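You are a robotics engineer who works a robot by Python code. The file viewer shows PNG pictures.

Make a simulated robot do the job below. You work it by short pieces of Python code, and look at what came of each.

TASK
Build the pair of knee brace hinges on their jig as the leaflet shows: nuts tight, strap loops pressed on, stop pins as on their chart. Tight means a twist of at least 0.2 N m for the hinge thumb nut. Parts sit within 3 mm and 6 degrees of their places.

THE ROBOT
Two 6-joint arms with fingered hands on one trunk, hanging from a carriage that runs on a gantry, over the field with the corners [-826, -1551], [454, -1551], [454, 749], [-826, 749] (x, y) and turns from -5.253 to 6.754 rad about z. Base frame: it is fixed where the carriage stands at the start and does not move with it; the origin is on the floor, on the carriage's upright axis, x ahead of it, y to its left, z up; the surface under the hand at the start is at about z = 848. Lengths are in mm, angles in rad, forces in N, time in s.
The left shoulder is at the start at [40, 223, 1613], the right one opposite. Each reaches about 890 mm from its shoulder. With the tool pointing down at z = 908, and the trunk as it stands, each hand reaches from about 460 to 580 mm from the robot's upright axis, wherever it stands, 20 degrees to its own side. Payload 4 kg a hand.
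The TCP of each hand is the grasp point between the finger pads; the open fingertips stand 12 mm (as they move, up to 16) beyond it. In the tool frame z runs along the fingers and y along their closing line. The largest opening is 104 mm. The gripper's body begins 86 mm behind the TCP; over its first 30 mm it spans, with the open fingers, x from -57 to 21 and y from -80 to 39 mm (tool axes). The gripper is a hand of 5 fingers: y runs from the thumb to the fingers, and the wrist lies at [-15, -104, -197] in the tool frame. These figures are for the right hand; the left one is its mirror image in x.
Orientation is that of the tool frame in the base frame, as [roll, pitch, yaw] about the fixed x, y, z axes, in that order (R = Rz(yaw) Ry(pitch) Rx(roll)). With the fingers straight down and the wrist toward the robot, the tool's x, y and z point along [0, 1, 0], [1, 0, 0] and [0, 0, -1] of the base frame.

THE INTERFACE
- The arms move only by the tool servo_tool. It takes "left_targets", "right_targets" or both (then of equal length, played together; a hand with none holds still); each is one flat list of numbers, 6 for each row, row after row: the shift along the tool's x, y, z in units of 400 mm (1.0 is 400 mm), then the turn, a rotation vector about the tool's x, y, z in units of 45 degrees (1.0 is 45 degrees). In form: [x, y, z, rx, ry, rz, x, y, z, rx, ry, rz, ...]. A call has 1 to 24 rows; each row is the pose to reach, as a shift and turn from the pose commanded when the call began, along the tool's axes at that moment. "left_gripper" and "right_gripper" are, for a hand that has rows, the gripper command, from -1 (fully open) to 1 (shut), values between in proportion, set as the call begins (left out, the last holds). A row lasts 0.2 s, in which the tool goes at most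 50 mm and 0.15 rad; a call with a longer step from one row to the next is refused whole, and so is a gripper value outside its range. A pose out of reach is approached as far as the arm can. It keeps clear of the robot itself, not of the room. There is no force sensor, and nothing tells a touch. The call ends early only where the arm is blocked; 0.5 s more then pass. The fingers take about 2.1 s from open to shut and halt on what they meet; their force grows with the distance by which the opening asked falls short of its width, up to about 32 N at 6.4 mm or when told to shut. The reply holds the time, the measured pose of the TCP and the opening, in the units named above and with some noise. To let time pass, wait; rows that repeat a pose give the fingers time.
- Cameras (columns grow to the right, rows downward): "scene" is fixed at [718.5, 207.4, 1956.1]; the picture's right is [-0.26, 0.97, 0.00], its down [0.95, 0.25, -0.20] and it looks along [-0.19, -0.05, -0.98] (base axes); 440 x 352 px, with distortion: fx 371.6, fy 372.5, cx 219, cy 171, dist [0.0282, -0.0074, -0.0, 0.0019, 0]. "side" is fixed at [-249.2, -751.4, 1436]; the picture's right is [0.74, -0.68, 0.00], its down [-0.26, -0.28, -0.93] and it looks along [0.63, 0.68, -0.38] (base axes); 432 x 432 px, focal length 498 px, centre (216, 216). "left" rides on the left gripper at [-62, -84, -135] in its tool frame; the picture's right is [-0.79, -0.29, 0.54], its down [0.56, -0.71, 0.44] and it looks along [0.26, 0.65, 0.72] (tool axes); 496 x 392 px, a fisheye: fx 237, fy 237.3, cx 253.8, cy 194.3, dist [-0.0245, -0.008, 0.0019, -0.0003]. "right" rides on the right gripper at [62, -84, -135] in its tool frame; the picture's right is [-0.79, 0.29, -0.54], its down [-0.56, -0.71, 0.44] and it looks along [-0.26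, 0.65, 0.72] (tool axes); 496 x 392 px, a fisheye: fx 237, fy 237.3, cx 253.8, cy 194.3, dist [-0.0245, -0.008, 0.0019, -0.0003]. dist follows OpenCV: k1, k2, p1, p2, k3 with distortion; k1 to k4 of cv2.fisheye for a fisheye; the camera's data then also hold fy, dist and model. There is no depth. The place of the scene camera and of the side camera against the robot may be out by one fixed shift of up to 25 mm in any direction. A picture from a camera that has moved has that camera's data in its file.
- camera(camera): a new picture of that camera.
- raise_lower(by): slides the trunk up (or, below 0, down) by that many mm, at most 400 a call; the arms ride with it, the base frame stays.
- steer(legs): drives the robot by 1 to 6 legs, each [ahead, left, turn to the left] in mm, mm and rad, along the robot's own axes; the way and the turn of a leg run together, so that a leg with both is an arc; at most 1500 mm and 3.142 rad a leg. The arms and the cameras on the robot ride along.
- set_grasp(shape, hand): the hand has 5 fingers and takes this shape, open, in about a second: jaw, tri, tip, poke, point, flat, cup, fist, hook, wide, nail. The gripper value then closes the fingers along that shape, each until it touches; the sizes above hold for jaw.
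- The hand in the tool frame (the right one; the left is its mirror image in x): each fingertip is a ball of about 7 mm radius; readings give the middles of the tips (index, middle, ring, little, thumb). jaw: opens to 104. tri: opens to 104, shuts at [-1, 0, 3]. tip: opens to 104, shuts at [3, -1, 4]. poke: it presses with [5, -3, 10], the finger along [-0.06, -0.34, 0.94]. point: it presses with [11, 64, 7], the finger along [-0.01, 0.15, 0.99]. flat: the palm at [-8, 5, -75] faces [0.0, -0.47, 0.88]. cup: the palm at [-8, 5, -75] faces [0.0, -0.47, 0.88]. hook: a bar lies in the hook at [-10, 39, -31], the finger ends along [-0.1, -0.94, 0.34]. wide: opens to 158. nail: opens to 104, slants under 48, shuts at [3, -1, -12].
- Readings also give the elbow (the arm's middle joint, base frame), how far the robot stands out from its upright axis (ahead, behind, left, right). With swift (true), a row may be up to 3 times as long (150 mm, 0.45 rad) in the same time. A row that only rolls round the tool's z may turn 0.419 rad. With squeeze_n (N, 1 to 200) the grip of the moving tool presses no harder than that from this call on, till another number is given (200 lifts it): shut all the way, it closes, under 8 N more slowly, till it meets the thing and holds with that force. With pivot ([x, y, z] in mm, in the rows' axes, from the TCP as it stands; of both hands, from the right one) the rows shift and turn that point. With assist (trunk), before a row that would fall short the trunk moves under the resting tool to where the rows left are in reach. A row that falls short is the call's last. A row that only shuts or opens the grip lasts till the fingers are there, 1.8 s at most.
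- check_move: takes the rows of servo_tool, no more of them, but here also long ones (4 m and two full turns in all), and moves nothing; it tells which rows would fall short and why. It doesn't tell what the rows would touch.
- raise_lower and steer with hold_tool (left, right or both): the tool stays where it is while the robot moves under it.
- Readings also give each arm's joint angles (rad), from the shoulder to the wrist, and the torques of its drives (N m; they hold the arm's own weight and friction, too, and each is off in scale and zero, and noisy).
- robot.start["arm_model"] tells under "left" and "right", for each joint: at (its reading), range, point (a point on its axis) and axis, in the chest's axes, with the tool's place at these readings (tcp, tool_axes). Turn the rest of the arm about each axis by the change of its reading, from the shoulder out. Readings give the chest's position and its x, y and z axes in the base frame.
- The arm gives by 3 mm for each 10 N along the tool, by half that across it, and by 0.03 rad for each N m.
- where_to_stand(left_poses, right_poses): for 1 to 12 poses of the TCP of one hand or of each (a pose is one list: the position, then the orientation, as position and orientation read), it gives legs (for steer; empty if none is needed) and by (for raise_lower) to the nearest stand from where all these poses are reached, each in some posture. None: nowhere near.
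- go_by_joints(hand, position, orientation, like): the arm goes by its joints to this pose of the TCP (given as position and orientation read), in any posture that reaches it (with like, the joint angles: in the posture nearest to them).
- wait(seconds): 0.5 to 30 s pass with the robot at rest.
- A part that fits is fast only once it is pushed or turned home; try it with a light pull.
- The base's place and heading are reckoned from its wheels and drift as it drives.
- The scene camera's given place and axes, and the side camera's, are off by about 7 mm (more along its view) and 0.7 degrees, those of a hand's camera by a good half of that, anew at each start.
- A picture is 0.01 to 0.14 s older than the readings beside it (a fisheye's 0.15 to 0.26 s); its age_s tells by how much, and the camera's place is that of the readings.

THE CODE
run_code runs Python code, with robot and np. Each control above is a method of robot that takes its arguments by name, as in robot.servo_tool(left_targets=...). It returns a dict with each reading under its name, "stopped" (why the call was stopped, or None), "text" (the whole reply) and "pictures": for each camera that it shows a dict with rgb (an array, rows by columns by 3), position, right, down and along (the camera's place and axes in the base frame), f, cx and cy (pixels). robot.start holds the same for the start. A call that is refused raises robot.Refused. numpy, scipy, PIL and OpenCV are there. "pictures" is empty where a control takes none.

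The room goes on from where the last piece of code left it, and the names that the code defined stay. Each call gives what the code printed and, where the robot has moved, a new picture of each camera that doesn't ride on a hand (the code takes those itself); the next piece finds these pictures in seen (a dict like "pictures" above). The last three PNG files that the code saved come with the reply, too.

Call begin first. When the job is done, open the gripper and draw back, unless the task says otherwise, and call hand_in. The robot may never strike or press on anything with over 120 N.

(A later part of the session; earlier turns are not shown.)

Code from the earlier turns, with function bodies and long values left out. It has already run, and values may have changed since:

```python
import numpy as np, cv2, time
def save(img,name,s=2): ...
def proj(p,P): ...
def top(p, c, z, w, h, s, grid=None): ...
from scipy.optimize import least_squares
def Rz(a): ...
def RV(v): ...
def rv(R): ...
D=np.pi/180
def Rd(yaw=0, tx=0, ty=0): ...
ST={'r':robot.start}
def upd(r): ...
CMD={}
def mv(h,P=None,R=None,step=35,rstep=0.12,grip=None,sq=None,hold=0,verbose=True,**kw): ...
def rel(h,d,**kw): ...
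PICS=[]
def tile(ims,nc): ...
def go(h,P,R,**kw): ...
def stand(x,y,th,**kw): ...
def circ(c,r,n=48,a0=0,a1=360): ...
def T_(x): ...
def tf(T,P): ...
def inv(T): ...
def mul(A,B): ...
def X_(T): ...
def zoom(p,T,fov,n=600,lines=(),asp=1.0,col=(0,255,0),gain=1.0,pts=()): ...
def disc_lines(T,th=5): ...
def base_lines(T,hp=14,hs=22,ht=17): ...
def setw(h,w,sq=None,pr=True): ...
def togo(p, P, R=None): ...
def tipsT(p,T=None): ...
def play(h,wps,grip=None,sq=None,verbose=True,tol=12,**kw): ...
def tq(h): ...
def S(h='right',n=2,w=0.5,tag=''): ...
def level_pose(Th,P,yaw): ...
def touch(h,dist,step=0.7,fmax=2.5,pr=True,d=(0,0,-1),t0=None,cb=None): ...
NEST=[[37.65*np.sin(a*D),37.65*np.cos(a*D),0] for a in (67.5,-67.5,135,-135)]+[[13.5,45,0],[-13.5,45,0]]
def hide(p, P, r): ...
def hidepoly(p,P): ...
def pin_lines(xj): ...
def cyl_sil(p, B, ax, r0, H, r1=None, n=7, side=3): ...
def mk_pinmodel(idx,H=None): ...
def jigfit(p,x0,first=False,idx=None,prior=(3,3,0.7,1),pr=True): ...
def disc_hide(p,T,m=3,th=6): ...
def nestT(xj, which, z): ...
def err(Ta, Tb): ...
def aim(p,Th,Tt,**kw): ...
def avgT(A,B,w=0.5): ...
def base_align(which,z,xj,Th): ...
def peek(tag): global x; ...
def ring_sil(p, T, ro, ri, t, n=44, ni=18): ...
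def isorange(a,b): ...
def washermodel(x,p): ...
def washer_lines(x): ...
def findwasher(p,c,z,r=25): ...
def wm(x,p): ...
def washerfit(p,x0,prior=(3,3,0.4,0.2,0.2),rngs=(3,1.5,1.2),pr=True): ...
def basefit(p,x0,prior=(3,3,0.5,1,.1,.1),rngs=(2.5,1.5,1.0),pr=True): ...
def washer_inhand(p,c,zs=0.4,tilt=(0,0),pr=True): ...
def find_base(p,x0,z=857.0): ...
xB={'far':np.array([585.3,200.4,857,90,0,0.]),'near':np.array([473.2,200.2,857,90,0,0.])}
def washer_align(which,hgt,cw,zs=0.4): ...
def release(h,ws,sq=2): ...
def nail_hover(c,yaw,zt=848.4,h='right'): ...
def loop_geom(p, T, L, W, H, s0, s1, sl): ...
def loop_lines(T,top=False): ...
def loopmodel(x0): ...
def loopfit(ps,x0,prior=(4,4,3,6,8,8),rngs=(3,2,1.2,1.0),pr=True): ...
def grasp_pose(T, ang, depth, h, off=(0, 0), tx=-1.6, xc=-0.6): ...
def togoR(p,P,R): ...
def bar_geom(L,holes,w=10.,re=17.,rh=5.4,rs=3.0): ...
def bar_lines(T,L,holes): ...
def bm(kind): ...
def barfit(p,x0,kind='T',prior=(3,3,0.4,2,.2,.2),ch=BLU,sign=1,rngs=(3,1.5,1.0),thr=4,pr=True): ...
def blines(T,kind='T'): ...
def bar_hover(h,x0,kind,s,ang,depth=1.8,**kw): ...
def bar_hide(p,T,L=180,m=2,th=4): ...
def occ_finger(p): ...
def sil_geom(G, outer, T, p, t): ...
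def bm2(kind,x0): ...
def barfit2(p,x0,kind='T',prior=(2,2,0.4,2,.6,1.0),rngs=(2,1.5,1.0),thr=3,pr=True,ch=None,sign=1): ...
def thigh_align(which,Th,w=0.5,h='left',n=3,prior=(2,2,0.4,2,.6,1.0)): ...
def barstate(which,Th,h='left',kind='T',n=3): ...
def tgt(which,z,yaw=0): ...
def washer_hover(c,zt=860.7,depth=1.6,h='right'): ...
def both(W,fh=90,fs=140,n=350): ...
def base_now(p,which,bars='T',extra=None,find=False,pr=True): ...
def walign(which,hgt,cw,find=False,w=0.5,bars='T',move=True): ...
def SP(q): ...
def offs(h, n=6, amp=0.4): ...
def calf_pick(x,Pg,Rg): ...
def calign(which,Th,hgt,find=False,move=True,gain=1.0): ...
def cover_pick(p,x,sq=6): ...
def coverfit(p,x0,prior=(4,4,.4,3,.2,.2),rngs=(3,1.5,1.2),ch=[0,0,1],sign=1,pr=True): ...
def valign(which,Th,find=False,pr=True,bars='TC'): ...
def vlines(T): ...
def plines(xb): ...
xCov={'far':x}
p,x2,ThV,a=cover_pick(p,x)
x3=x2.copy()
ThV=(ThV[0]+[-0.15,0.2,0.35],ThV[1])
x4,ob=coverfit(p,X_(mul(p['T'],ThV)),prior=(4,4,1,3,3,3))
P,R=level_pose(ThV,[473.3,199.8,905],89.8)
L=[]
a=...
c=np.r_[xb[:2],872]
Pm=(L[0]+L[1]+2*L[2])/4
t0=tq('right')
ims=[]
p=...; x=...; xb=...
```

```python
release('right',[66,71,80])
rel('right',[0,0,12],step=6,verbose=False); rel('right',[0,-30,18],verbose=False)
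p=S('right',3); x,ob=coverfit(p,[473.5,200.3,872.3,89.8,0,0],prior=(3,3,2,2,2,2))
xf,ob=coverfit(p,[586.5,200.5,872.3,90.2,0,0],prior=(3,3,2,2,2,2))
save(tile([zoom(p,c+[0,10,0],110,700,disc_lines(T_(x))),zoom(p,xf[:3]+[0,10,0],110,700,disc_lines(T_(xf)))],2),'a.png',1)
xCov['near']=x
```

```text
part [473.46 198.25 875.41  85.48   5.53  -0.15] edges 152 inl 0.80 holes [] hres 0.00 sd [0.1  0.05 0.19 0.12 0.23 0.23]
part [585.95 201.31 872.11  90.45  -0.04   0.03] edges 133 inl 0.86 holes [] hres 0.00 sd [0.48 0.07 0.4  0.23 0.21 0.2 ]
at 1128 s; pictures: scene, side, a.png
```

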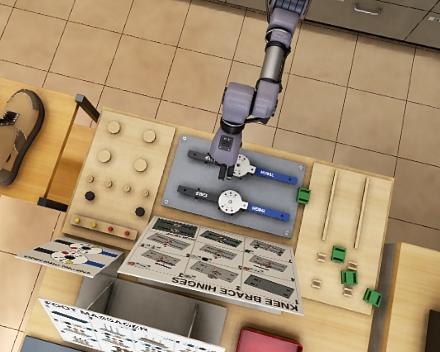

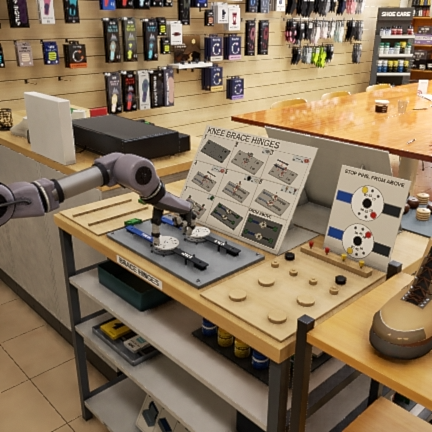

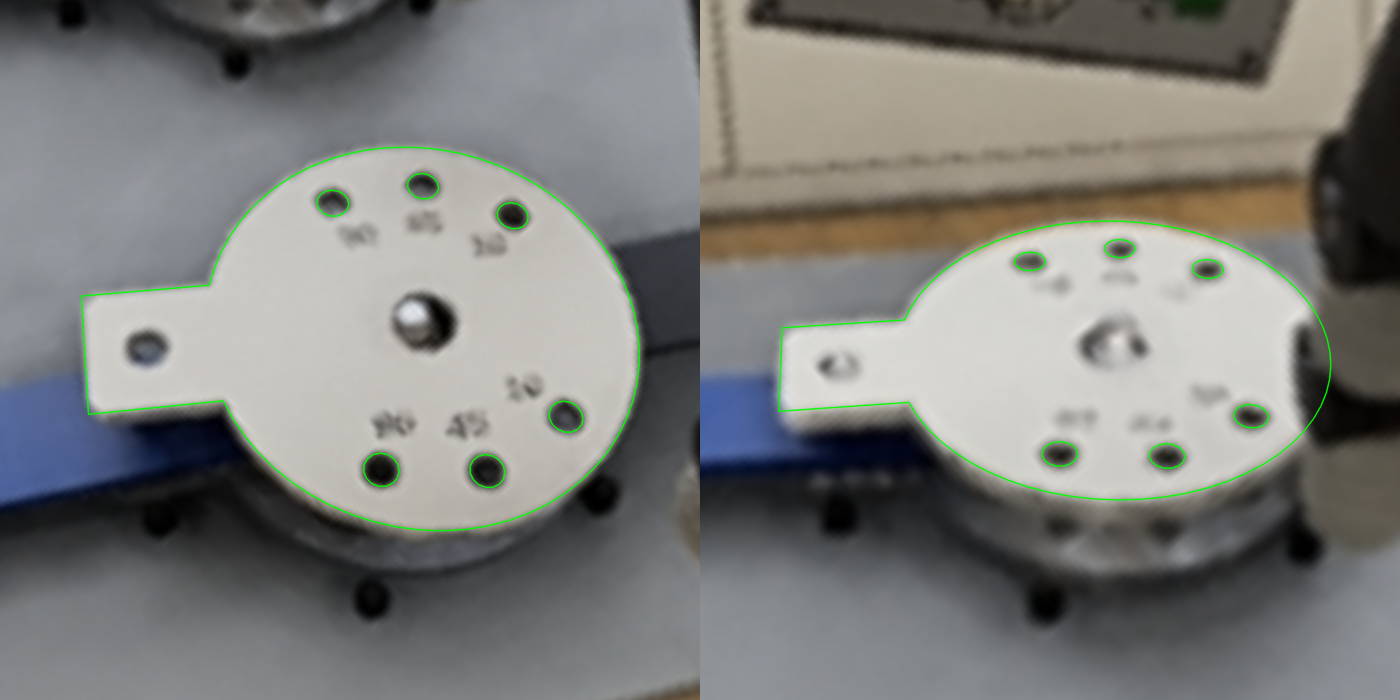

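```python
setw('right',80,sq=200,pr=False)
Ps=[]
for dz in (16,8,4):
    P,R=grasp_pose(T_(x),-90,2.0,'right',off=(0,0)); Pc,_=togo(p,P,R); Ps.append(Pc); go('right',Pc+[0,0,dz],R,step=8,verbose=False)
    p=S('right',2); x1,ob=coverfit(p,[*x[:2],875.2,*x[3:]],prior=(3,3,.7,2,.5,.5),rngs=(3,1.5,1.2)); x=np.r_[x1[:3],0.5*(x[3:]+x1[3:])]
P,R=grasp_pose(T_(x),-90,2.0,'right',off=(0,0)); Pc,_=togo(p,P,R); Ps.append(Pc); print(np.array(Ps)); Pg=np.mean(Ps,0)
go('right',Pg+[0,0,3],R,verbose=False); touch('right',3,1,3)
setw('right',73)
p=S('right',2); x1,ob=coverfit(p,x,prior=(3,3,.7,2,.5,.5)); print('balls in cover frame',tf(inv(T_(x1)),tipsT(p)[[0,1,4]]))
save(zoom(p,x[:3],130,600,disc_lines(T_(x1))),'a.png',1)
```

```text
part [474.57 197.08 875.5   85.48   5.49  -0.05] edges 115 inl 0.81 holes [] hres 0.00 sd [0.15 0.06 0.26 0.14 0.24 0.23]
part [473.81 197.49 875.02  85.64   5.47   0.24] edges 110 inl 0.78 holes [] hres 0.00 sd [0.16 0.07 0.27 0.15 0.25 0.23]
part [473.79 197.09 874.88  85.45   5.32   0.09] edges 108 inl 0.81 holes [] hres 0.00 sd [0.14 0.06 0.25 0.14 0.24 0.23]
[[471.61 197.38 878.6 ]
 [472.61 197.64 877.61]
 [472.47 197.45 877.35]
 [472.63 197.39 877.29]]
touch 879.7:0.2 878.7:0.9 877.7:1.4 F [-1.21 -0.32  1.38] read [474.9 198.8 876.2] 
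right w 72.8 idx [ 9.5 43.1  4.1] mid [-9.5 44.3  4.2] thumb [ -0.4 -45.6   3.1]
part [477.08 196.88 874.34  86.28   4.76   1.63] edges 98 inl 0.78 holes [] hres 0.00 sd [0.17 0.09 0.29 0.15 0.26 0.26]
balls in cover frame [[ 11.22 -40.16   0.63]
 [ -7.79 -41.1    0.31]
 [  2.61  48.6   -3.1 ]]
at 1137 s; pictures: scene, side, a.png
```

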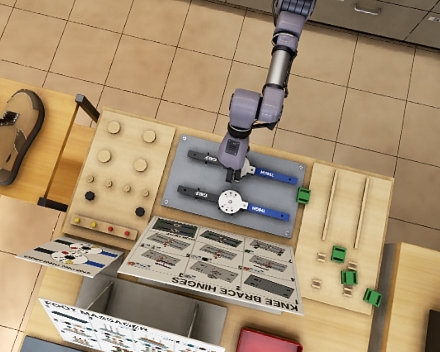

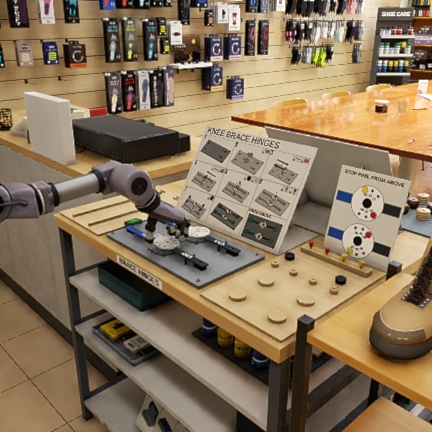

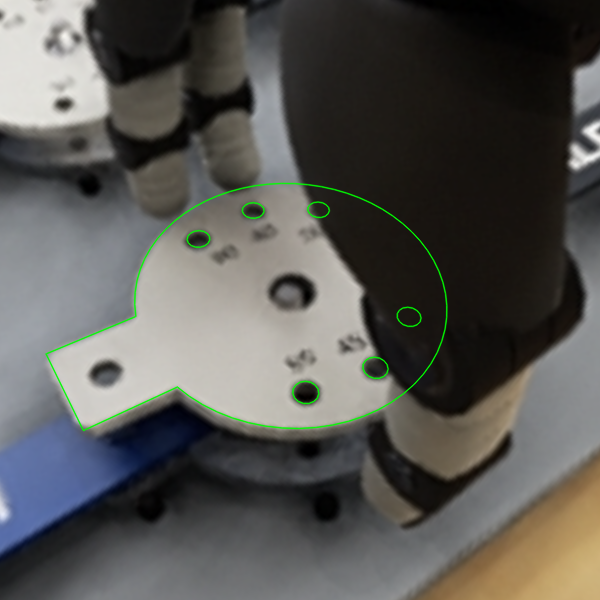

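```python
for q in [SP(PICS[-2]),SP(PICS[-1]),S('right',4)]:
    x1,ob=coverfit(q,[474.5,197.3,875,85.6,5.4,0],prior=(4,4,2,2,3,3),rngs=(4,2.5,1.5,1.2)); print(q['T'][0],q['cmd'][0],'in tool',mul(inv(q['T']),T_(x1))[0])
    xf,ob=coverfit(q,[586.5,200.5,872.3,90.2,0,0],prior=(3,3,.3,1,.2,.2))
p=q
save(tile([zoom(p,x[:3],120,700),zoom(p,x[:3],120,700,disc_lines(T_(x1))+vlines(T_(x1)))],2),'a.png',1)
```

```text
part [473.84 197.08 874.82  85.42   5.22   0.05] edges 108 inl 0.81 holes [] hres 0.00 sd [0.15 0.07 0.27 0.15 0.28 0.26]
[473.6  197.62 880.4 ] [472.47 197.45 881.35] in tool [-1.05  0.19  5.51]
part [585.53 200.17 872.17  90.41   0.13   0.08] edges 101 inl 0.85 holes [] hres 0.00 sd [0.32 0.08 0.24 0.21 0.15 0.13]
part [476.4  197.22 875.52  86.06   4.32   2.99] edges 98 inl 0.81 holes [] hres 0.00 sd [0.19 0.08 0.32 0.16 0.28 0.28]
[474.08 199.18 876.98] [472.33 197.47 877.71] in tool [-1.89  2.45  1.33]
part [586.87 200.67 872.25  90.63  -0.01   0.06] edges 104 inl 0.88 holes [] hres 0.00 sd [0.34 0.08 0.24 0.22 0.16 0.13]
part [476.36 197.24 875.58  86.06   4.28   3.07] edges 98 inl 0.80 holes [] hres 0.00 sd [0.19 0.08 0.32 0.16 0.29 0.28]
[474.09 199.18 876.98] [472.33 197.47 877.71] in tool [-1.88  2.4   1.27]
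part [586.9  200.7  872.21  90.6    0.03   0.09] edges 103 inl 0.89 holes [] hres 0.00 sd [0.34 0.08 0.25 0.22 0.16 0.13]
at 1138 s; pictures: scene, side, a.png
```

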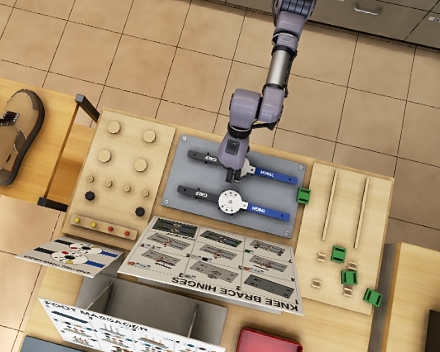

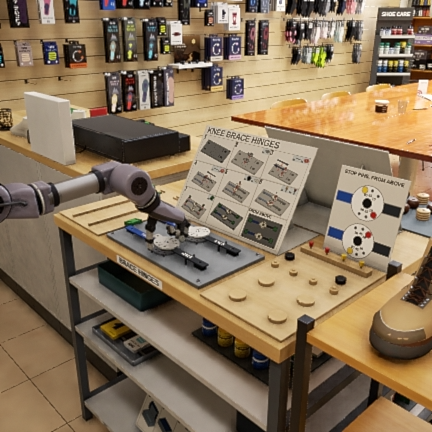

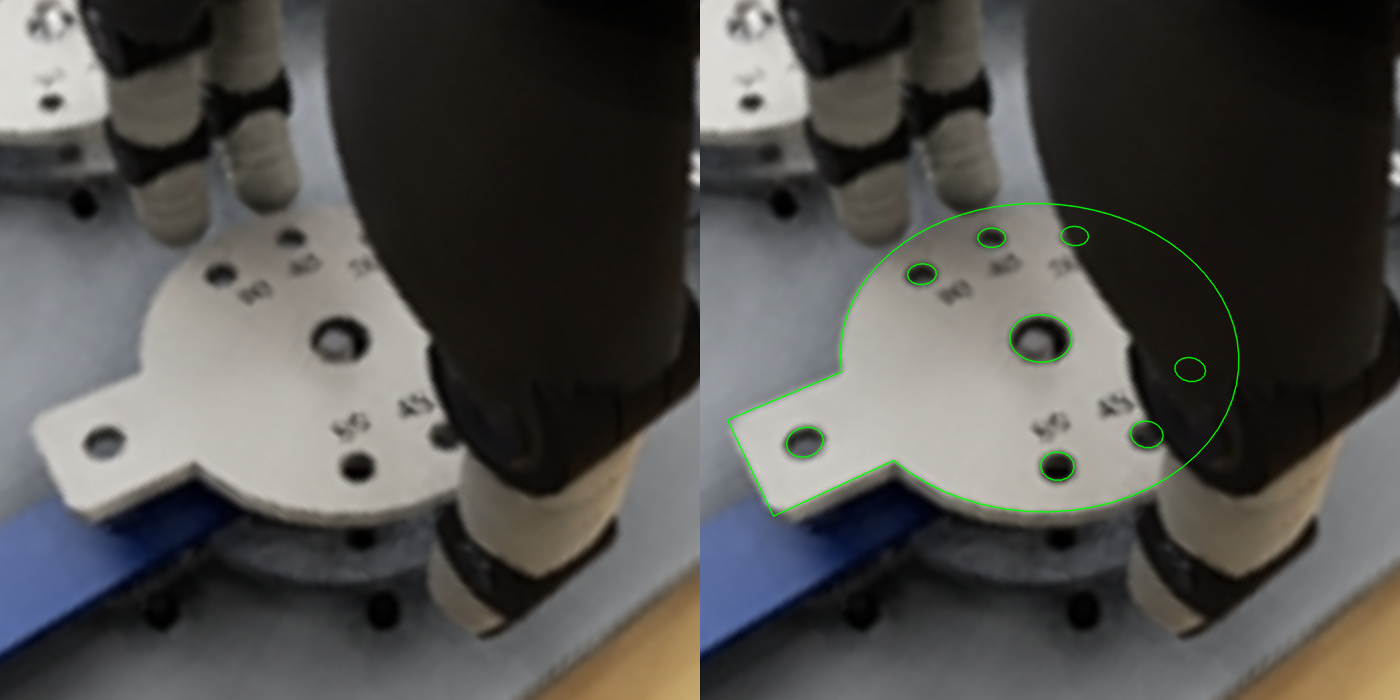

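```python
setw('right',79,sq=200,pr=False)
x=x1
for k in range(2):
    p=S('right',3); x,ob=coverfit(p,x,prior=(3,3,1.5,2,3,3),rngs=(3,1.5,1.2))
    xx=x.copy(); xx[2]-=0.2; xx[5]-=0.3
    P,R=grasp_pose(T_(xx),-90,1.7,'right',off=(0,0)); Pc,_=togo(p,P,R); Rc=R@p['T'][1].T@p['cmd'][1]; go('right',Pc,Rc,step=2,rstep=0.03,verbose=False)
p=S('right',3); x,ob=coverfit(p,x,prior=(3,3,1.5,2,3,3),rngs=(3,1.5,1.2)); print('balls in cover frame',tf(inv(T_(x)),tipsT(p)[[0,1,4]]))
save(zoom(p,x[:3],120,700,disc_lines(T_(x))+vlines(T_(x))),'a.png',1)
```

```text
part [476.42 197.21 875.45  86.07   4.29   3.08] edges 99 inl 0.82 holes [] hres 0.00 sd [0.17 0.07 0.28 0.15 0.27 0.25]
part [475.34 197.25 875.58  86.18   4.61   3.58] edges 107 inl 0.82 holes [] hres 0.00 sd [0.15 0.08 0.29 0.14 0.26 0.27]
part [475.88 197.42 876.53  85.93   4.24   3.59] edges 106 inl 0.78 holes [] hres 0.00 sd [0.14 0.07 0.28 0.15 0.3  0.25]
balls in cover frame [[ 10.32 -45.72  -1.46]
 [ -8.69 -46.03  -0.28]
 [  0.92  48.69  -3.57]]
at 1142 s; pictures: scene, side, a.png
```

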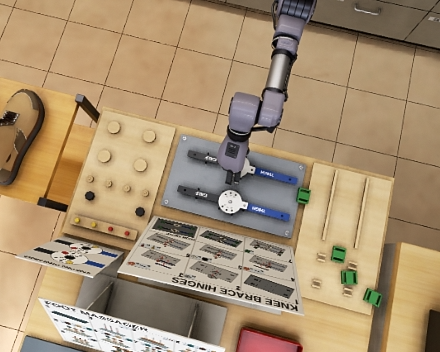

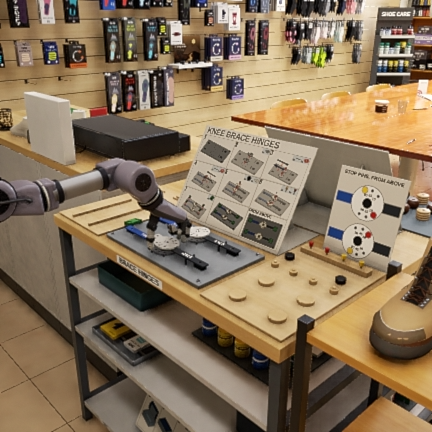

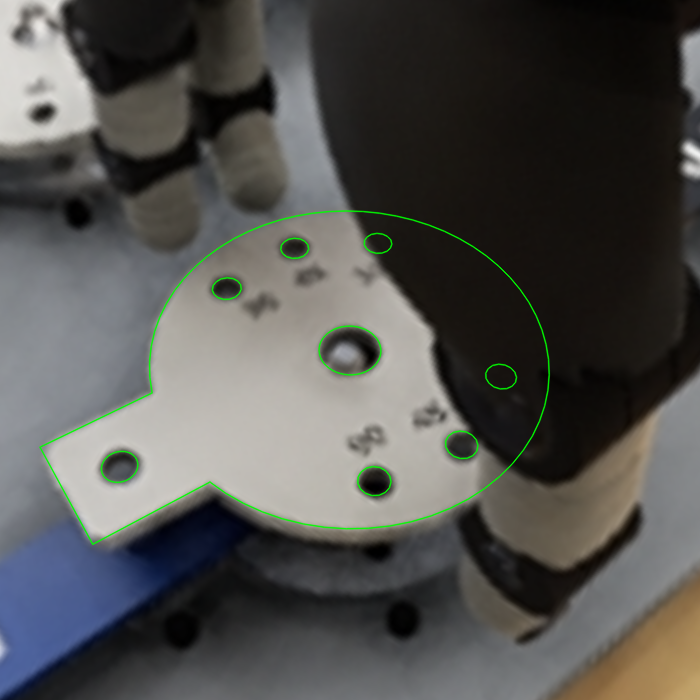

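```python
ax=T_(x)[1][:,0]
mv('right',CMD['right'][0],RV(ax*1.1*D)@CMD['right'][1],verbose=False)
p=S('right',2); x,ob=coverfit(p,x,prior=(3,3,1.5,2,3,3)); print('balls in cover frame',tf(inv(T_(x)),tipsT(p)[[0,1,4]]))
play('right',[CMD['right']],grip=1,sq=4,verbose=False); upd(robot.wait(seconds=1.5)); print(ST['r']['right_width'],ST['r']['right_fingertips'])
p=S('right',3); x,ob=coverfit(p,x,prior=(3,3,1.5,2,3,3),rngs=(4,2.5,1.5,1.2)); print('balls in cover frame',tf(inv(T_(x)),tipsT(p)[[0,1,4]]))
save(zoom(p,x[:3],120,700,disc_lines(T_(x))+vlines(T_(x))),'a.png',1)
```

```text
part [475.71 197.62 875.54  86.05   4.42   3.58] edges 104 inl 0.79 holes [] hres 0.00 sd [0.13 0.07 0.26 0.15 0.3  0.24]
balls in cover frame [[  9.66 -45.29  -3.1 ]
 [ -9.35 -45.58  -1.8 ]
 [  0.51  49.17  -3.  ]]
56.2 [[8.6, 32.8, 3.4], [-10.0, 35.5, 4.0], [-27.3, -6.7, -62.3], [-41.5, -8.3, -67.5], [0.0, -37.1, 3.2]]
part [475.81 196.38 875.43  86.81   1.62   4.28] edges 72 inl 0.81 holes [] hres 0.00 sd [0.18 0.08 0.35 0.2  0.4  0.36]
balls in cover frame [[ 10.24 -32.25  -1.27]
 [ -8.35 -34.66  -2.74]
 [  2.82  37.77  -3.05]]
at 1146 s; pictures: scene, side, a.png
```

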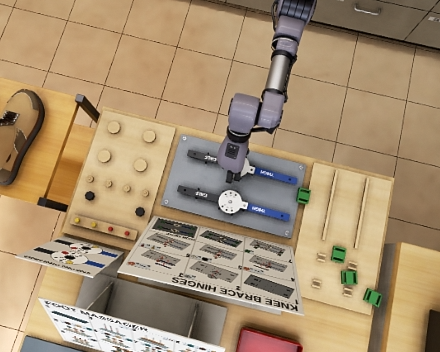

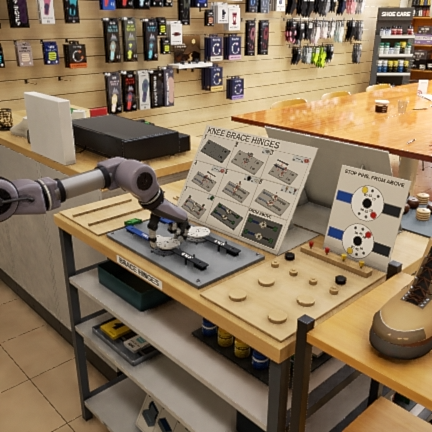

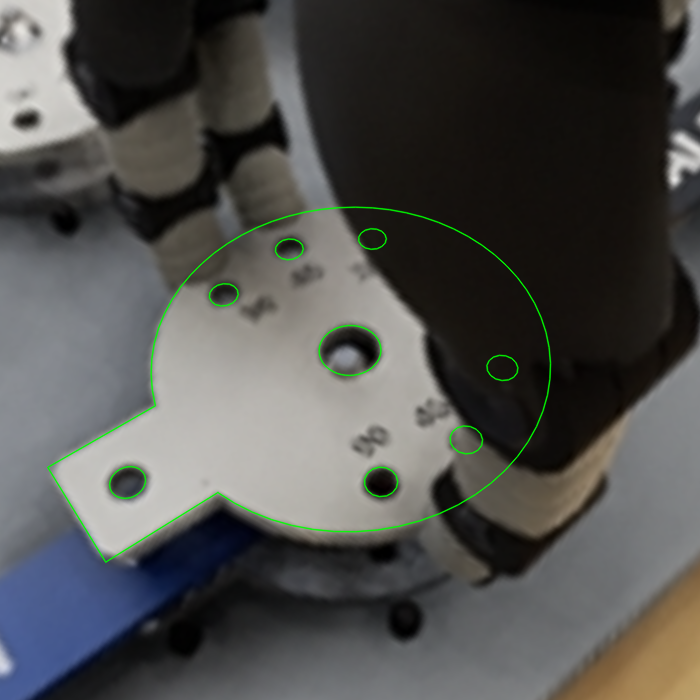

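```python
ThV=mul(inv(p['T']),T_(x)); print(ThV[0])
rel('right',[0,0,2],step=1,verbose=False)
p=S('right',3); x,ob=coverfit(p,X_(mul(p['T'],ThV)),prior=(3,3,1.5,2,3,3),rngs=(4,2.5,1.5,1.2)); T2=mul(inv(p['T']),T_(x)); print(T2[0],err(T2,ThV),ST['r']['right_width'])
xf,ob=coverfit(p,[586.5,200.5,872.3,90.2,0,0],prior=(3,3,.3,1,.2,.2))
a=zoom(p,x[:3],120,700,disc_lines(T_(x))+vlines(T_(x)))
ps=robot.camera(camera='side')['pictures']['side']
save(tile([a,zoom(ps,[473,200,872],160,700,gain=1.3)],2),'a.png',1)
```

```text
[-2.07  0.77  0.88]
part [475.51 195.8  876.22  86.31   2.42   4.2 ] edges 74 inl 0.80 holes [] hres 0.00 sd [0.18 0.08 0.33 0.18 0.37 0.36]
[-1.75  0.32  2.2 ] [ 0.32 -0.45  1.33 -0.04  0.76  0.49] 57.3
part [585.8  200.25 872.19  90.42  -0.03   0.15] edges 107 inl 0.88 holes [] hres 0.00 sd [0.3  0.08 0.23 0.21 0.16 0.13]
at 1149 s; pictures: scene, side, a.png
```

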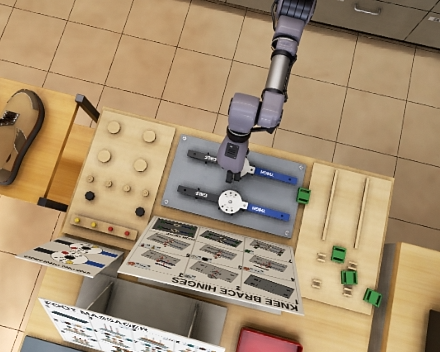

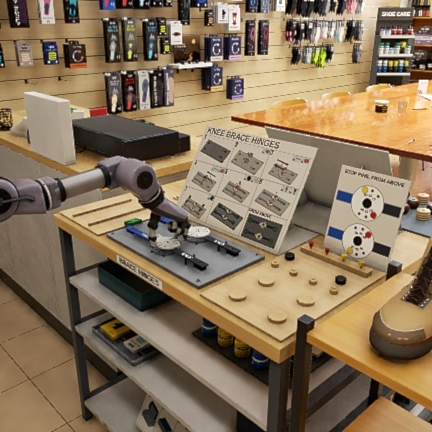

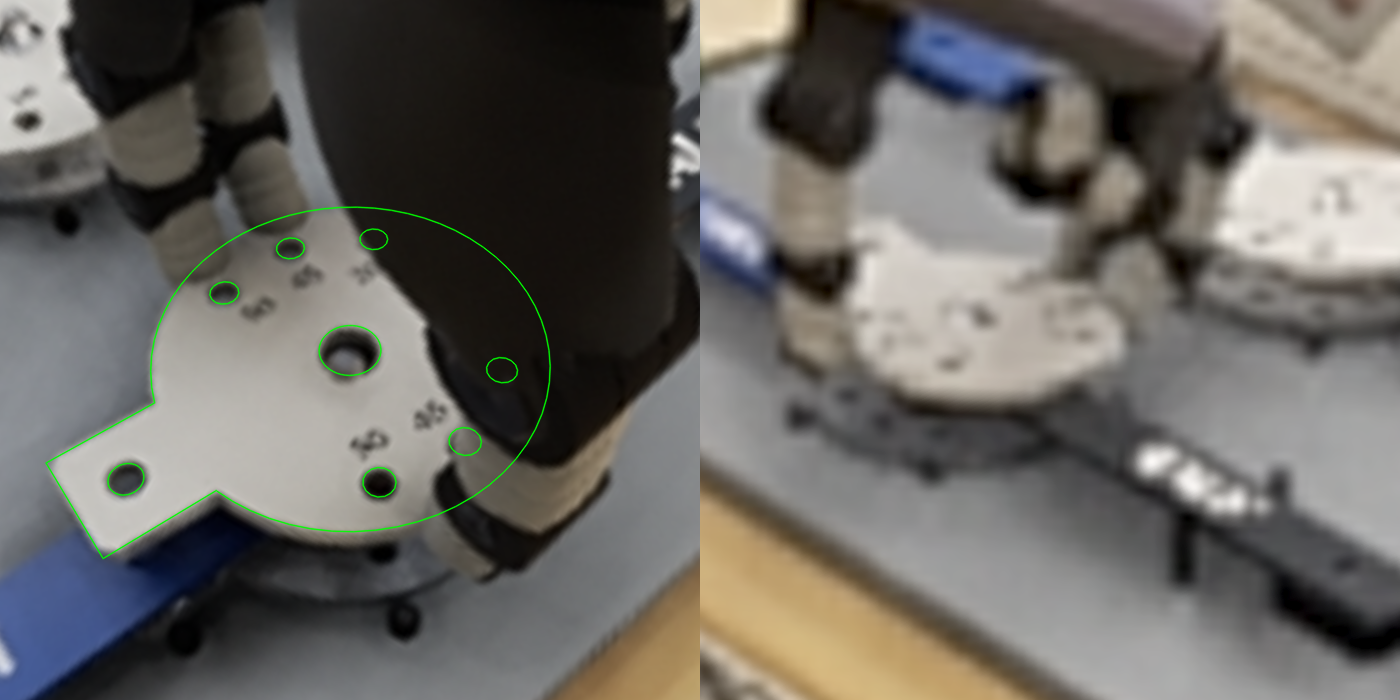

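```python
xn=np.array([xf[0]-112.8,xf[1]-0.26,857.3,89.8,0,0])
TJ=T_([*xn[:2],851.4,0,0,0]); nest=[tf(TJ,circ(np.array(q)+[0,0,3.6],2.75,12)) for q in NEST]
q0=SP(PICS[-11]); print(q0['id'],q0['cmd'][0])
save(tile([zoom(p,[473,205,865],120,700,gain=1.7),zoom(p,[473,205,865],120,700,base_lines(T_(xn),12,21,16)+nest,gain=1.7)],2),'a.png',1)
```

```text
309 [471.61 197.38 894.6 ]
at 1149 s; pictures: a.png
```

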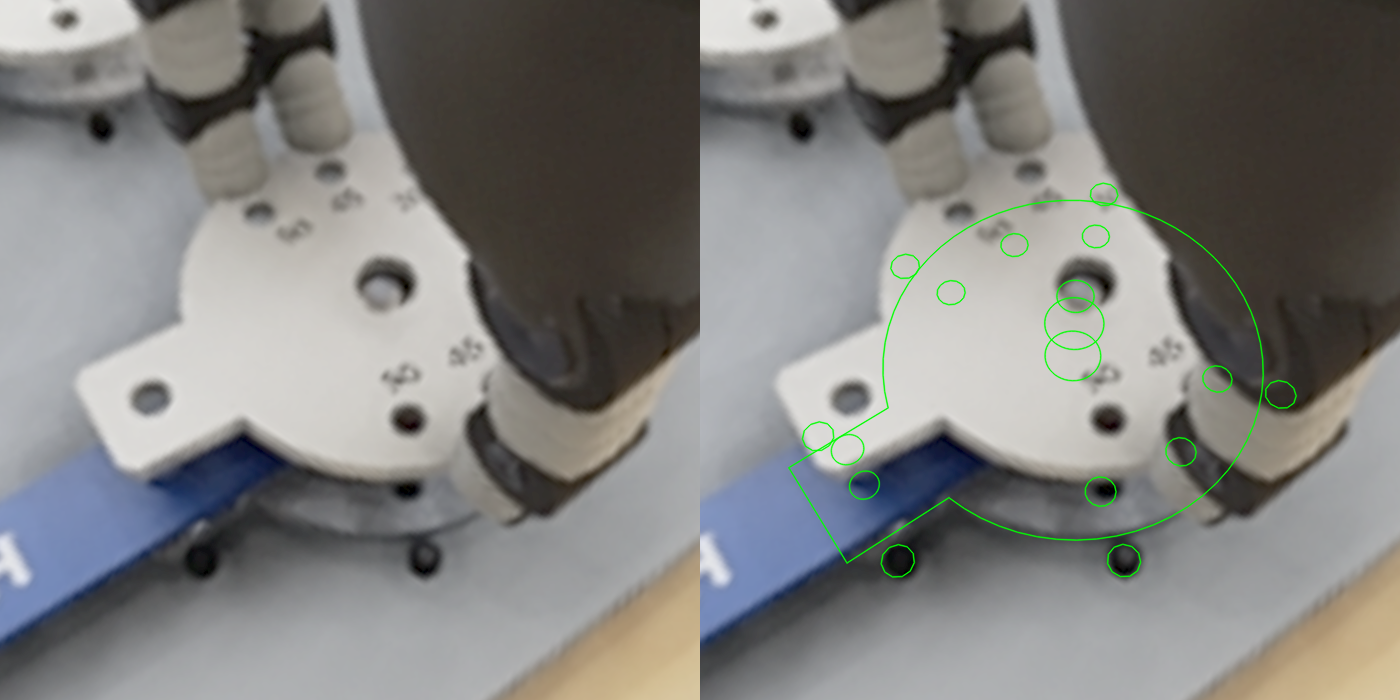

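```python
ThV=avgT(ThV,T2,0.6)
Pc,Rc=aim(p,ThV,T_([473.4,199.2,877.8,89.8,0,0.3])); print(Pc-CMD['right'][0],rv(Rc@CMD['right'][1].T)/D)
go('right',Pc,Rc,step=1.0,rstep=0.02,verbose=False)
p=S('right',3); x,ob=coverfit(p,X_(mul(p['T'],ThV)),prior=(3,3,1.5,2,3,3),rngs=(4,2.5,1.5,1.2)); T2=mul(inv(p['T']),T_(x)); print(T2[0],err(T2,ThV),ST['r']['right_width'])
xf,ob=coverfit(p,[586.5,200.5,872.3,90.2,0,0],prior=(3,3,.3,1,.2,.2))
xn=np.array([xf[0]-112.8,xf[1]-0.26,857.3,89.8,0,0])
save(tile([zoom(p,[473,205,870],110,700,gain=1.3),zoom(p,[473,205,870],110,700,base_lines(T_(xn),12,21,16)+vlines(T_(x)),gain=1.3)],2),'a.png',1)
```

```text
[-2.53  3.62  0.98] [-1.98 -3.99  3.29]
part [471.11 196.57 876.22  86.78  -0.1   -6.53] edges 32 inl 0.66 holes [] hres 0.00 sd [0.25 0.14 0.54 0.74 1.49 1.49]
[-4.82 -1.43  4.33] [-2.95 -1.93  2.66 -7.09  0.2   2.57] 17.1
part [585.53 200.93 872.3   90.76  -0.06   0.02] edges 104 inl 0.83 holes [] hres 0.00 sd [0.34 0.08 0.24 0.22 0.15 0.13]
at 1153 s; pictures: scene, side, a.png
```

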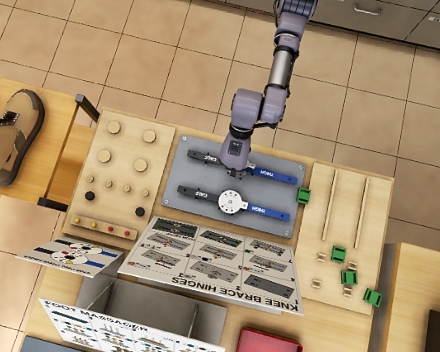

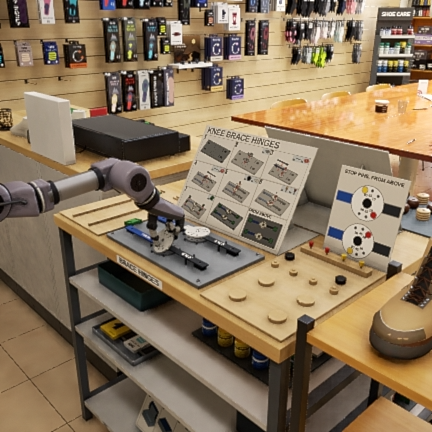

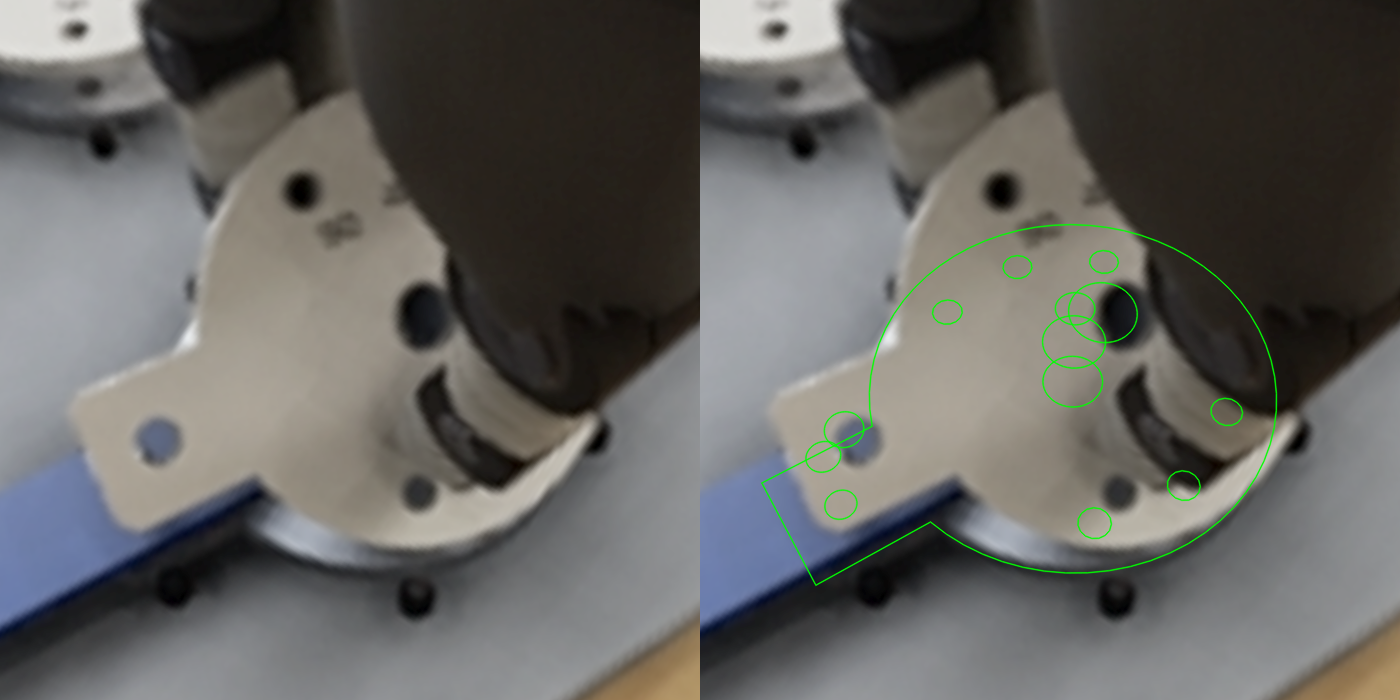

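```python
def unzoom(p,T,fov,n,uv):
    o=np.asarray(p['position']); T=np.asarray(T,float); d=T-o; d/=np.linalg.norm(d); ex=np.cross(d,[0,0,1.]); ex/=np.linalg.norm(ex); ey=np.cross(d,ex); s=n/fov
    uv=np.atleast_2d(np.array(uv,float)); return proj(p,T+np.outer((uv[:,0]-(n-1)/2)/s,ex)+np.outer((uv[:,1]-(n-1)/2)/s,ey))
uv=unzoom(p,[473,205,870],110,700,[[422,316],[158,441],[301,190],[419,493],[68,408],[135,533]])
pts=np.array([[0,0,0],[43,0,0],[10.99,-23.56,0],[10.99,23.56,0],[52,-10,0],[52,10,0]])
best=[]
for ty in (-20,-40,-60):
    s=least_squares(lambda y:(proj(p,tf(T_(y),pts))-uv).ravel(),[473,195,878,88,0,ty]); print(s.x,np.abs(s.fun).max()); best.append((s.cost,s.x))
xc=min(best,key=lambda b:b[0])[1]
Tc=T_(xc); print('normal',Tc[1][:,2],'lowest rim',tf(Tc,circ([0,0,-4],34))[tf(Tc,circ([0,0,-4],34))[:,2].argmin()])
print('balls in cover frame',tf(inv(Tc),tipsT(p)[[0,1,4]]),p['tips'],'stud top in cover frame',tf(inv(Tc),[473,199.5,878]))
ps=robot.camera(camera='side')['pictures']['side']
save(tile([zoom(p,[473,205,870],130,700,disc_lines(Tc)+vlines(Tc),gain=1.3),zoom(ps,[473,200,872],160,700,gain=1.3)],2),'a.png',1)
```

```text
[466.32 196.09 880.72  88.32   0.99 -41.42] 1.2071843687118644
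[466.32 196.09 880.72  88.32   0.99 -41.42] 1.2071918279759188
[466.32 196.09 880.72  88.32   0.99 -41.42] 1.2071815352105943
normal [-0.66 -0.02  0.75] lowest rim [443.47 196.22 855.23]
balls in cover frame [[ 11.09 -10.23 -13.36]
 [ -5.11 -11.62 -15.85]
 [  5.44  15.78   8.87]] [[  5.9  10.3   3.3]
 [-10.3  13.    4.2]
 [-26.3  -8.2 -55.3]
 [-42.1  -9.1 -62.5]
 [  0.2 -23.9   3.3]] stud top in cover frame [ 3.41 -3.09 -6.51]
at 1153 s; pictures: a.png
```

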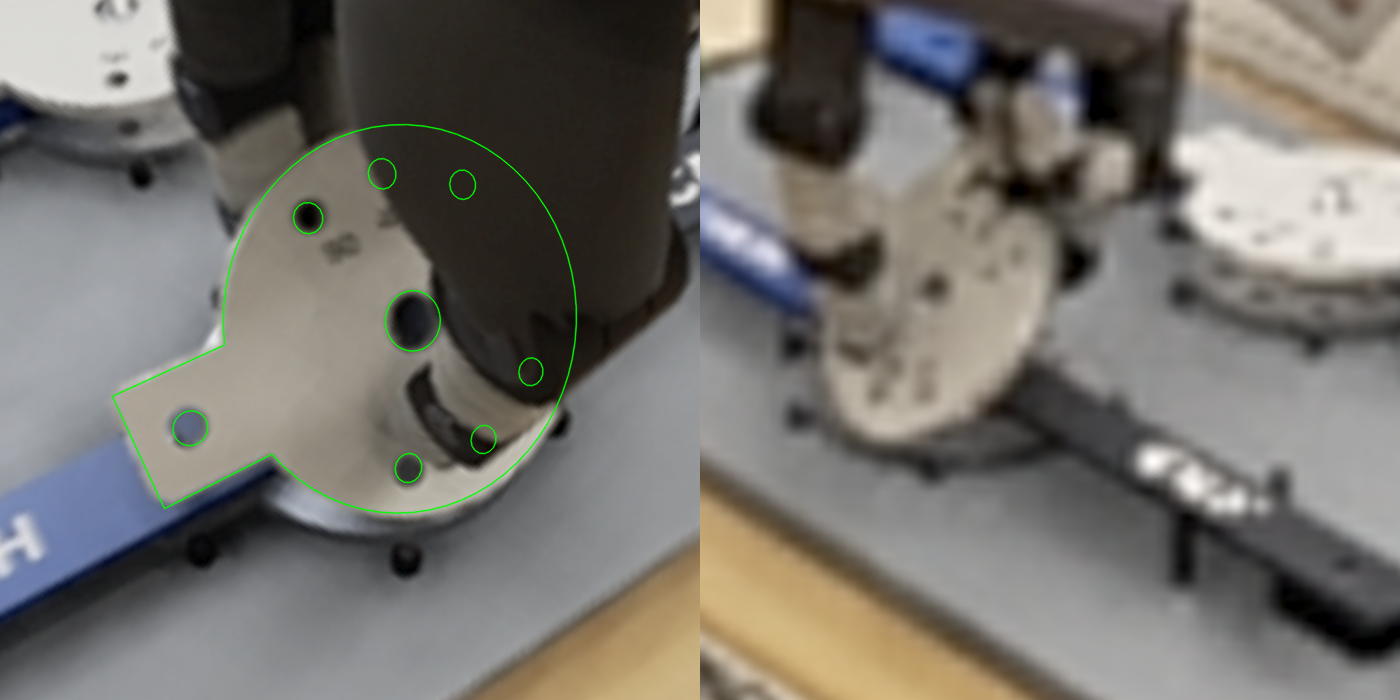

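```python
print(CMD['right'][0],tipsT(p)[[0,1,4]])
ims=[]
def look2(W,fh=130,fs=170,n=450):
    p=S('right',2,0.5); ps=robot.camera(camera='side')['pictures']['side']
    return p,[zoom(p,W,fh,n,gain=1.4),zoom(ps,W,fs,n,gain=1.3)]
R=Rd(0,-1.6)
for d in ([-7,0,7],[-8,0,6],[-8,0,5]):
    mv('right',CMD['right'][0]+d,R,step=1.2,rstep=0.01,verbose=False); p,a=look2([462,200,880]); ims+=a; print(ST['r']['right_width'],p['tips'][[0,1,4]].ravel())
save(tile(ims[0::2]+ims[1::2],3),'a.png',1)
```

```text
[471.62 200.24 880.  ] [[483.01 207.03 877.85]
 [485.44 190.83 876.34]
 [448.72 201.95 877.13]]
0.0 [  5.7   4.4   5.2  -9.7   3.8   5.1  -0.8 -10.1   4.3]
0.0 [  5.4   4.1   5.8 -10.1  -2.1   3.    1.5  -6.1   1.7]
0.0 [ 6.   2.3  4.5 -9.9 -1.1  3.5  0.2 -6.4  3. ]
at 1162 s; pictures: scene, side, a.png
```

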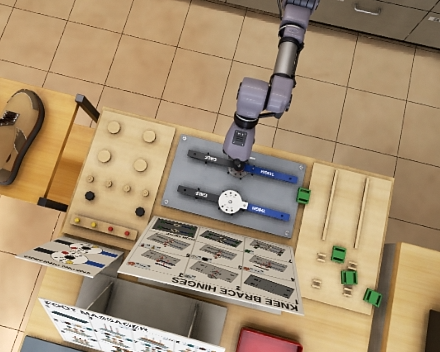

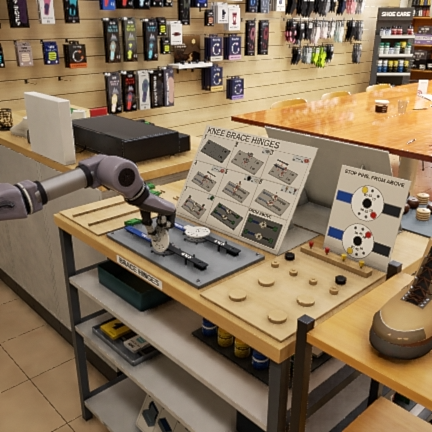

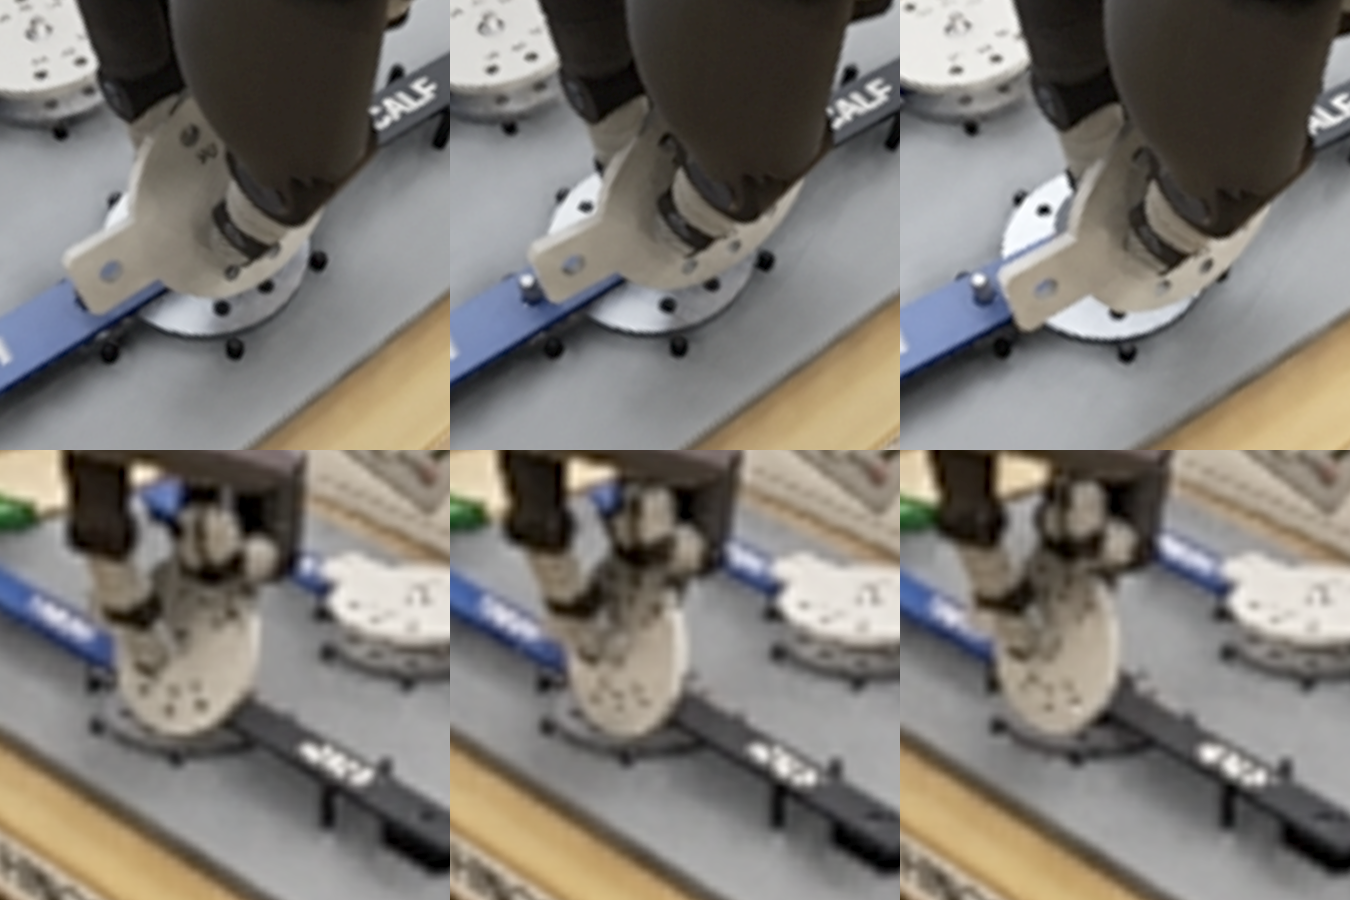

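```python
rel('right',[0,0,10],step=2,verbose=False)
p,a=look2([455,200,895],150,200,600); print(ST['r']['right_width'],p['tips'][[0,1,4]].ravel(),p['T'][0])
rel('right',[0,0,18],step=3,verbose=False)
p,b=look2([450,200,920],150,200,600); print(ST['r']['right_width'],p['tips'][[0,1,4]].ravel(),p['T'][0])
save(tile(a+b,2),'a.png',1)
```

```text
0.0 [ 5.5  2.6  4.5 -9.9 -1.1  3.5  0.2 -6.4  3. ] [449.56 201.29 907.49]
0.0 [ 5.5  2.6  4.5 -9.9 -1.1  3.5  0.2 -6.4  3. ] [450.2  201.95 925.75]
at 1166 s; pictures: scene, side, a.png
```

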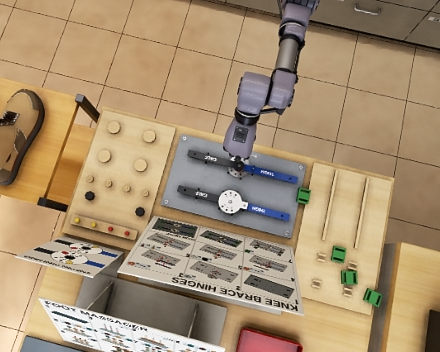

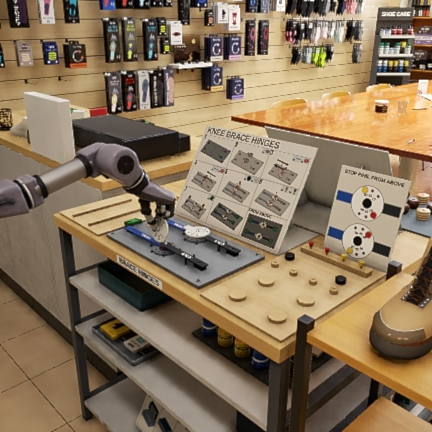

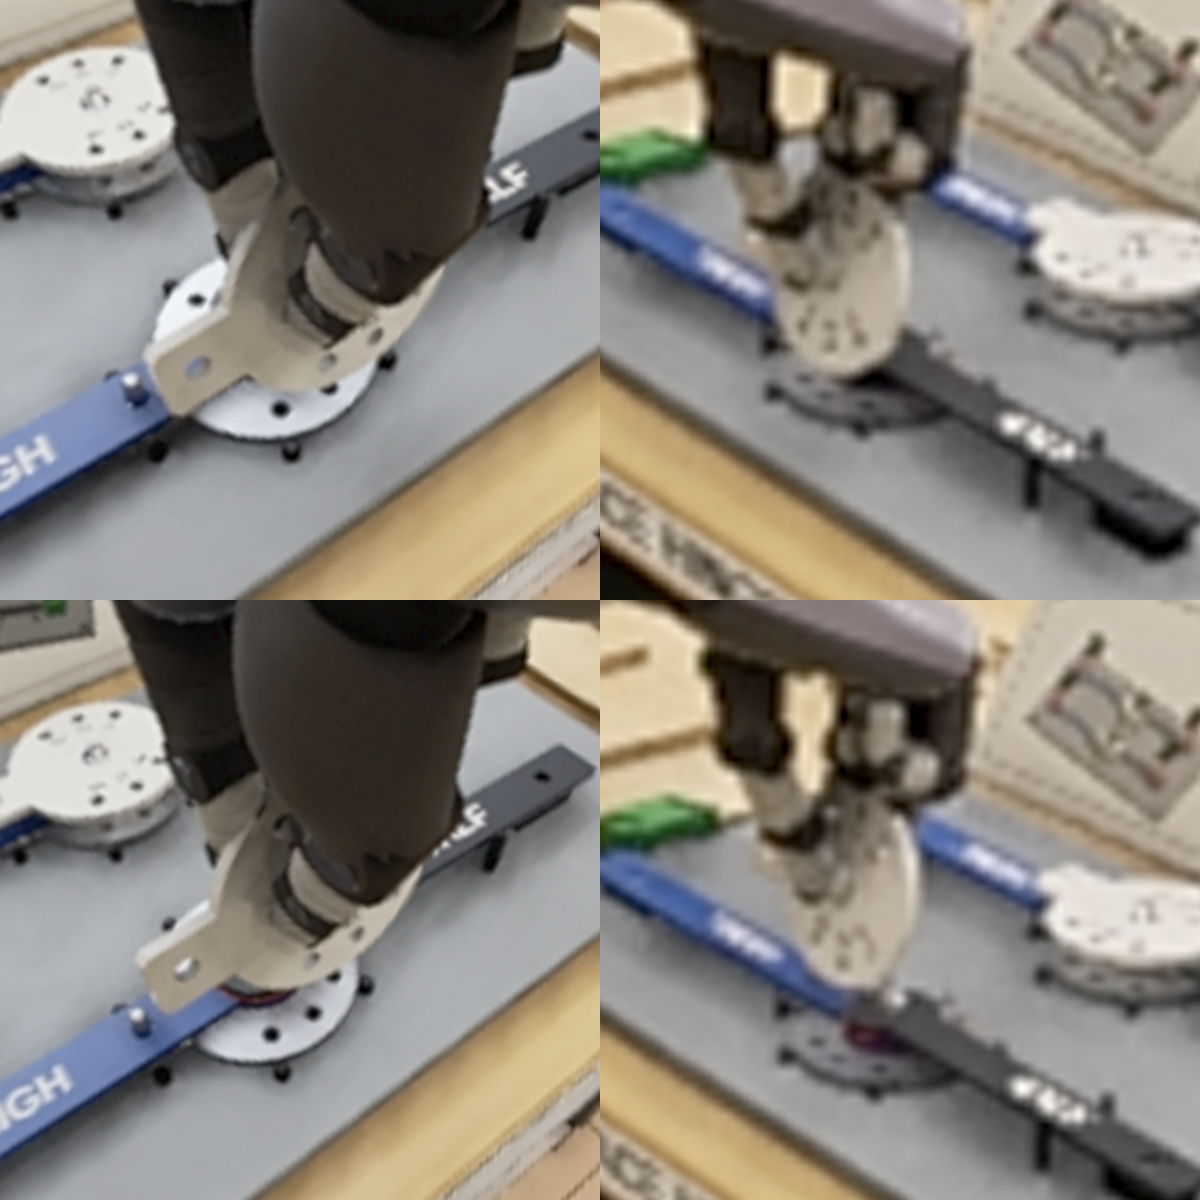

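```python
uv=unzoom(p,[450,200,920],150,600,[[186,368],[314,357],[357,333],[283,228],[147,351],[175,408]])
pts=np.array([[43,0,0],[10.99,23.56,0],[-4.51,25.61,0],[10.99,-23.56,0],[52,-10,0],[52,10,0]])
s=least_squares(lambda y:(proj(p,tf(T_(y),pts))-uv).ravel(),[447,200,925,88,0,-75]); print(s.x,np.abs(s.fun).max()); xc=s.x
xc,ob=coverfit(p,xc,prior=(2,2,2,3,3,3),rngs=(1.5,1.2),sign=0)
Tc=T_(xc); ThV=mul(inv(p['T']),Tc); rim=tf(Tc,circ([0,0,-4],34)); print('normal',Tc[1][:,2],'low',rim[rim[:,2].argmin()],'tool',ThV[0])
print('balls in cover frame',tf(inv(Tc),tipsT(p)[[0,1,4]]))
a=zoom(p,[450,200,920],150,600,disc_lines(Tc)+vlines(Tc),gain=1.4)
rel('right',[20,0,10],step=4,verbose=False)
stand(0,190,0)
go('right',[520,-120,925],R,step=6,verbose=False)
p=S('right',3); print(ST['r']['right_width'],p['tips'][[0,1,4]].ravel())
save(tile([a,top(p,[520,-70],857.4,200,200,3,20)],2),'a.png',1); save(p['rgb'],'b.png',2)
```

```text
[452.57 187.1  916.55  91.22  -2.64 -77.33] 2.370016890820466
part [450.55 189.06 918.07  89.84  -0.38 -79.5 ] edges 63 inl 0.67 holes [] hres 0.00 sd [0.46 0.24 0.98 0.31 0.58 0.37]
normal [-0.98  0.    0.18] low [448.29 187.87 883.93] tool [-12.86   0.19   7.72]
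balls in cover frame [[18.37 -3.63 -1.67]
 [ 2.97 -3.86  2.14]
 [13.06 -3.23  7.44]]
drive None [-1.1, 191.7, 0.001] [-1.0, 192.1, 1422.6]
0.0 [ 5.5  2.6  4.5 -9.8 -1.5  4.2 -0.1 -6.   2.9]
at 1173 s; pictures: scene, side, a.png, b.png
```

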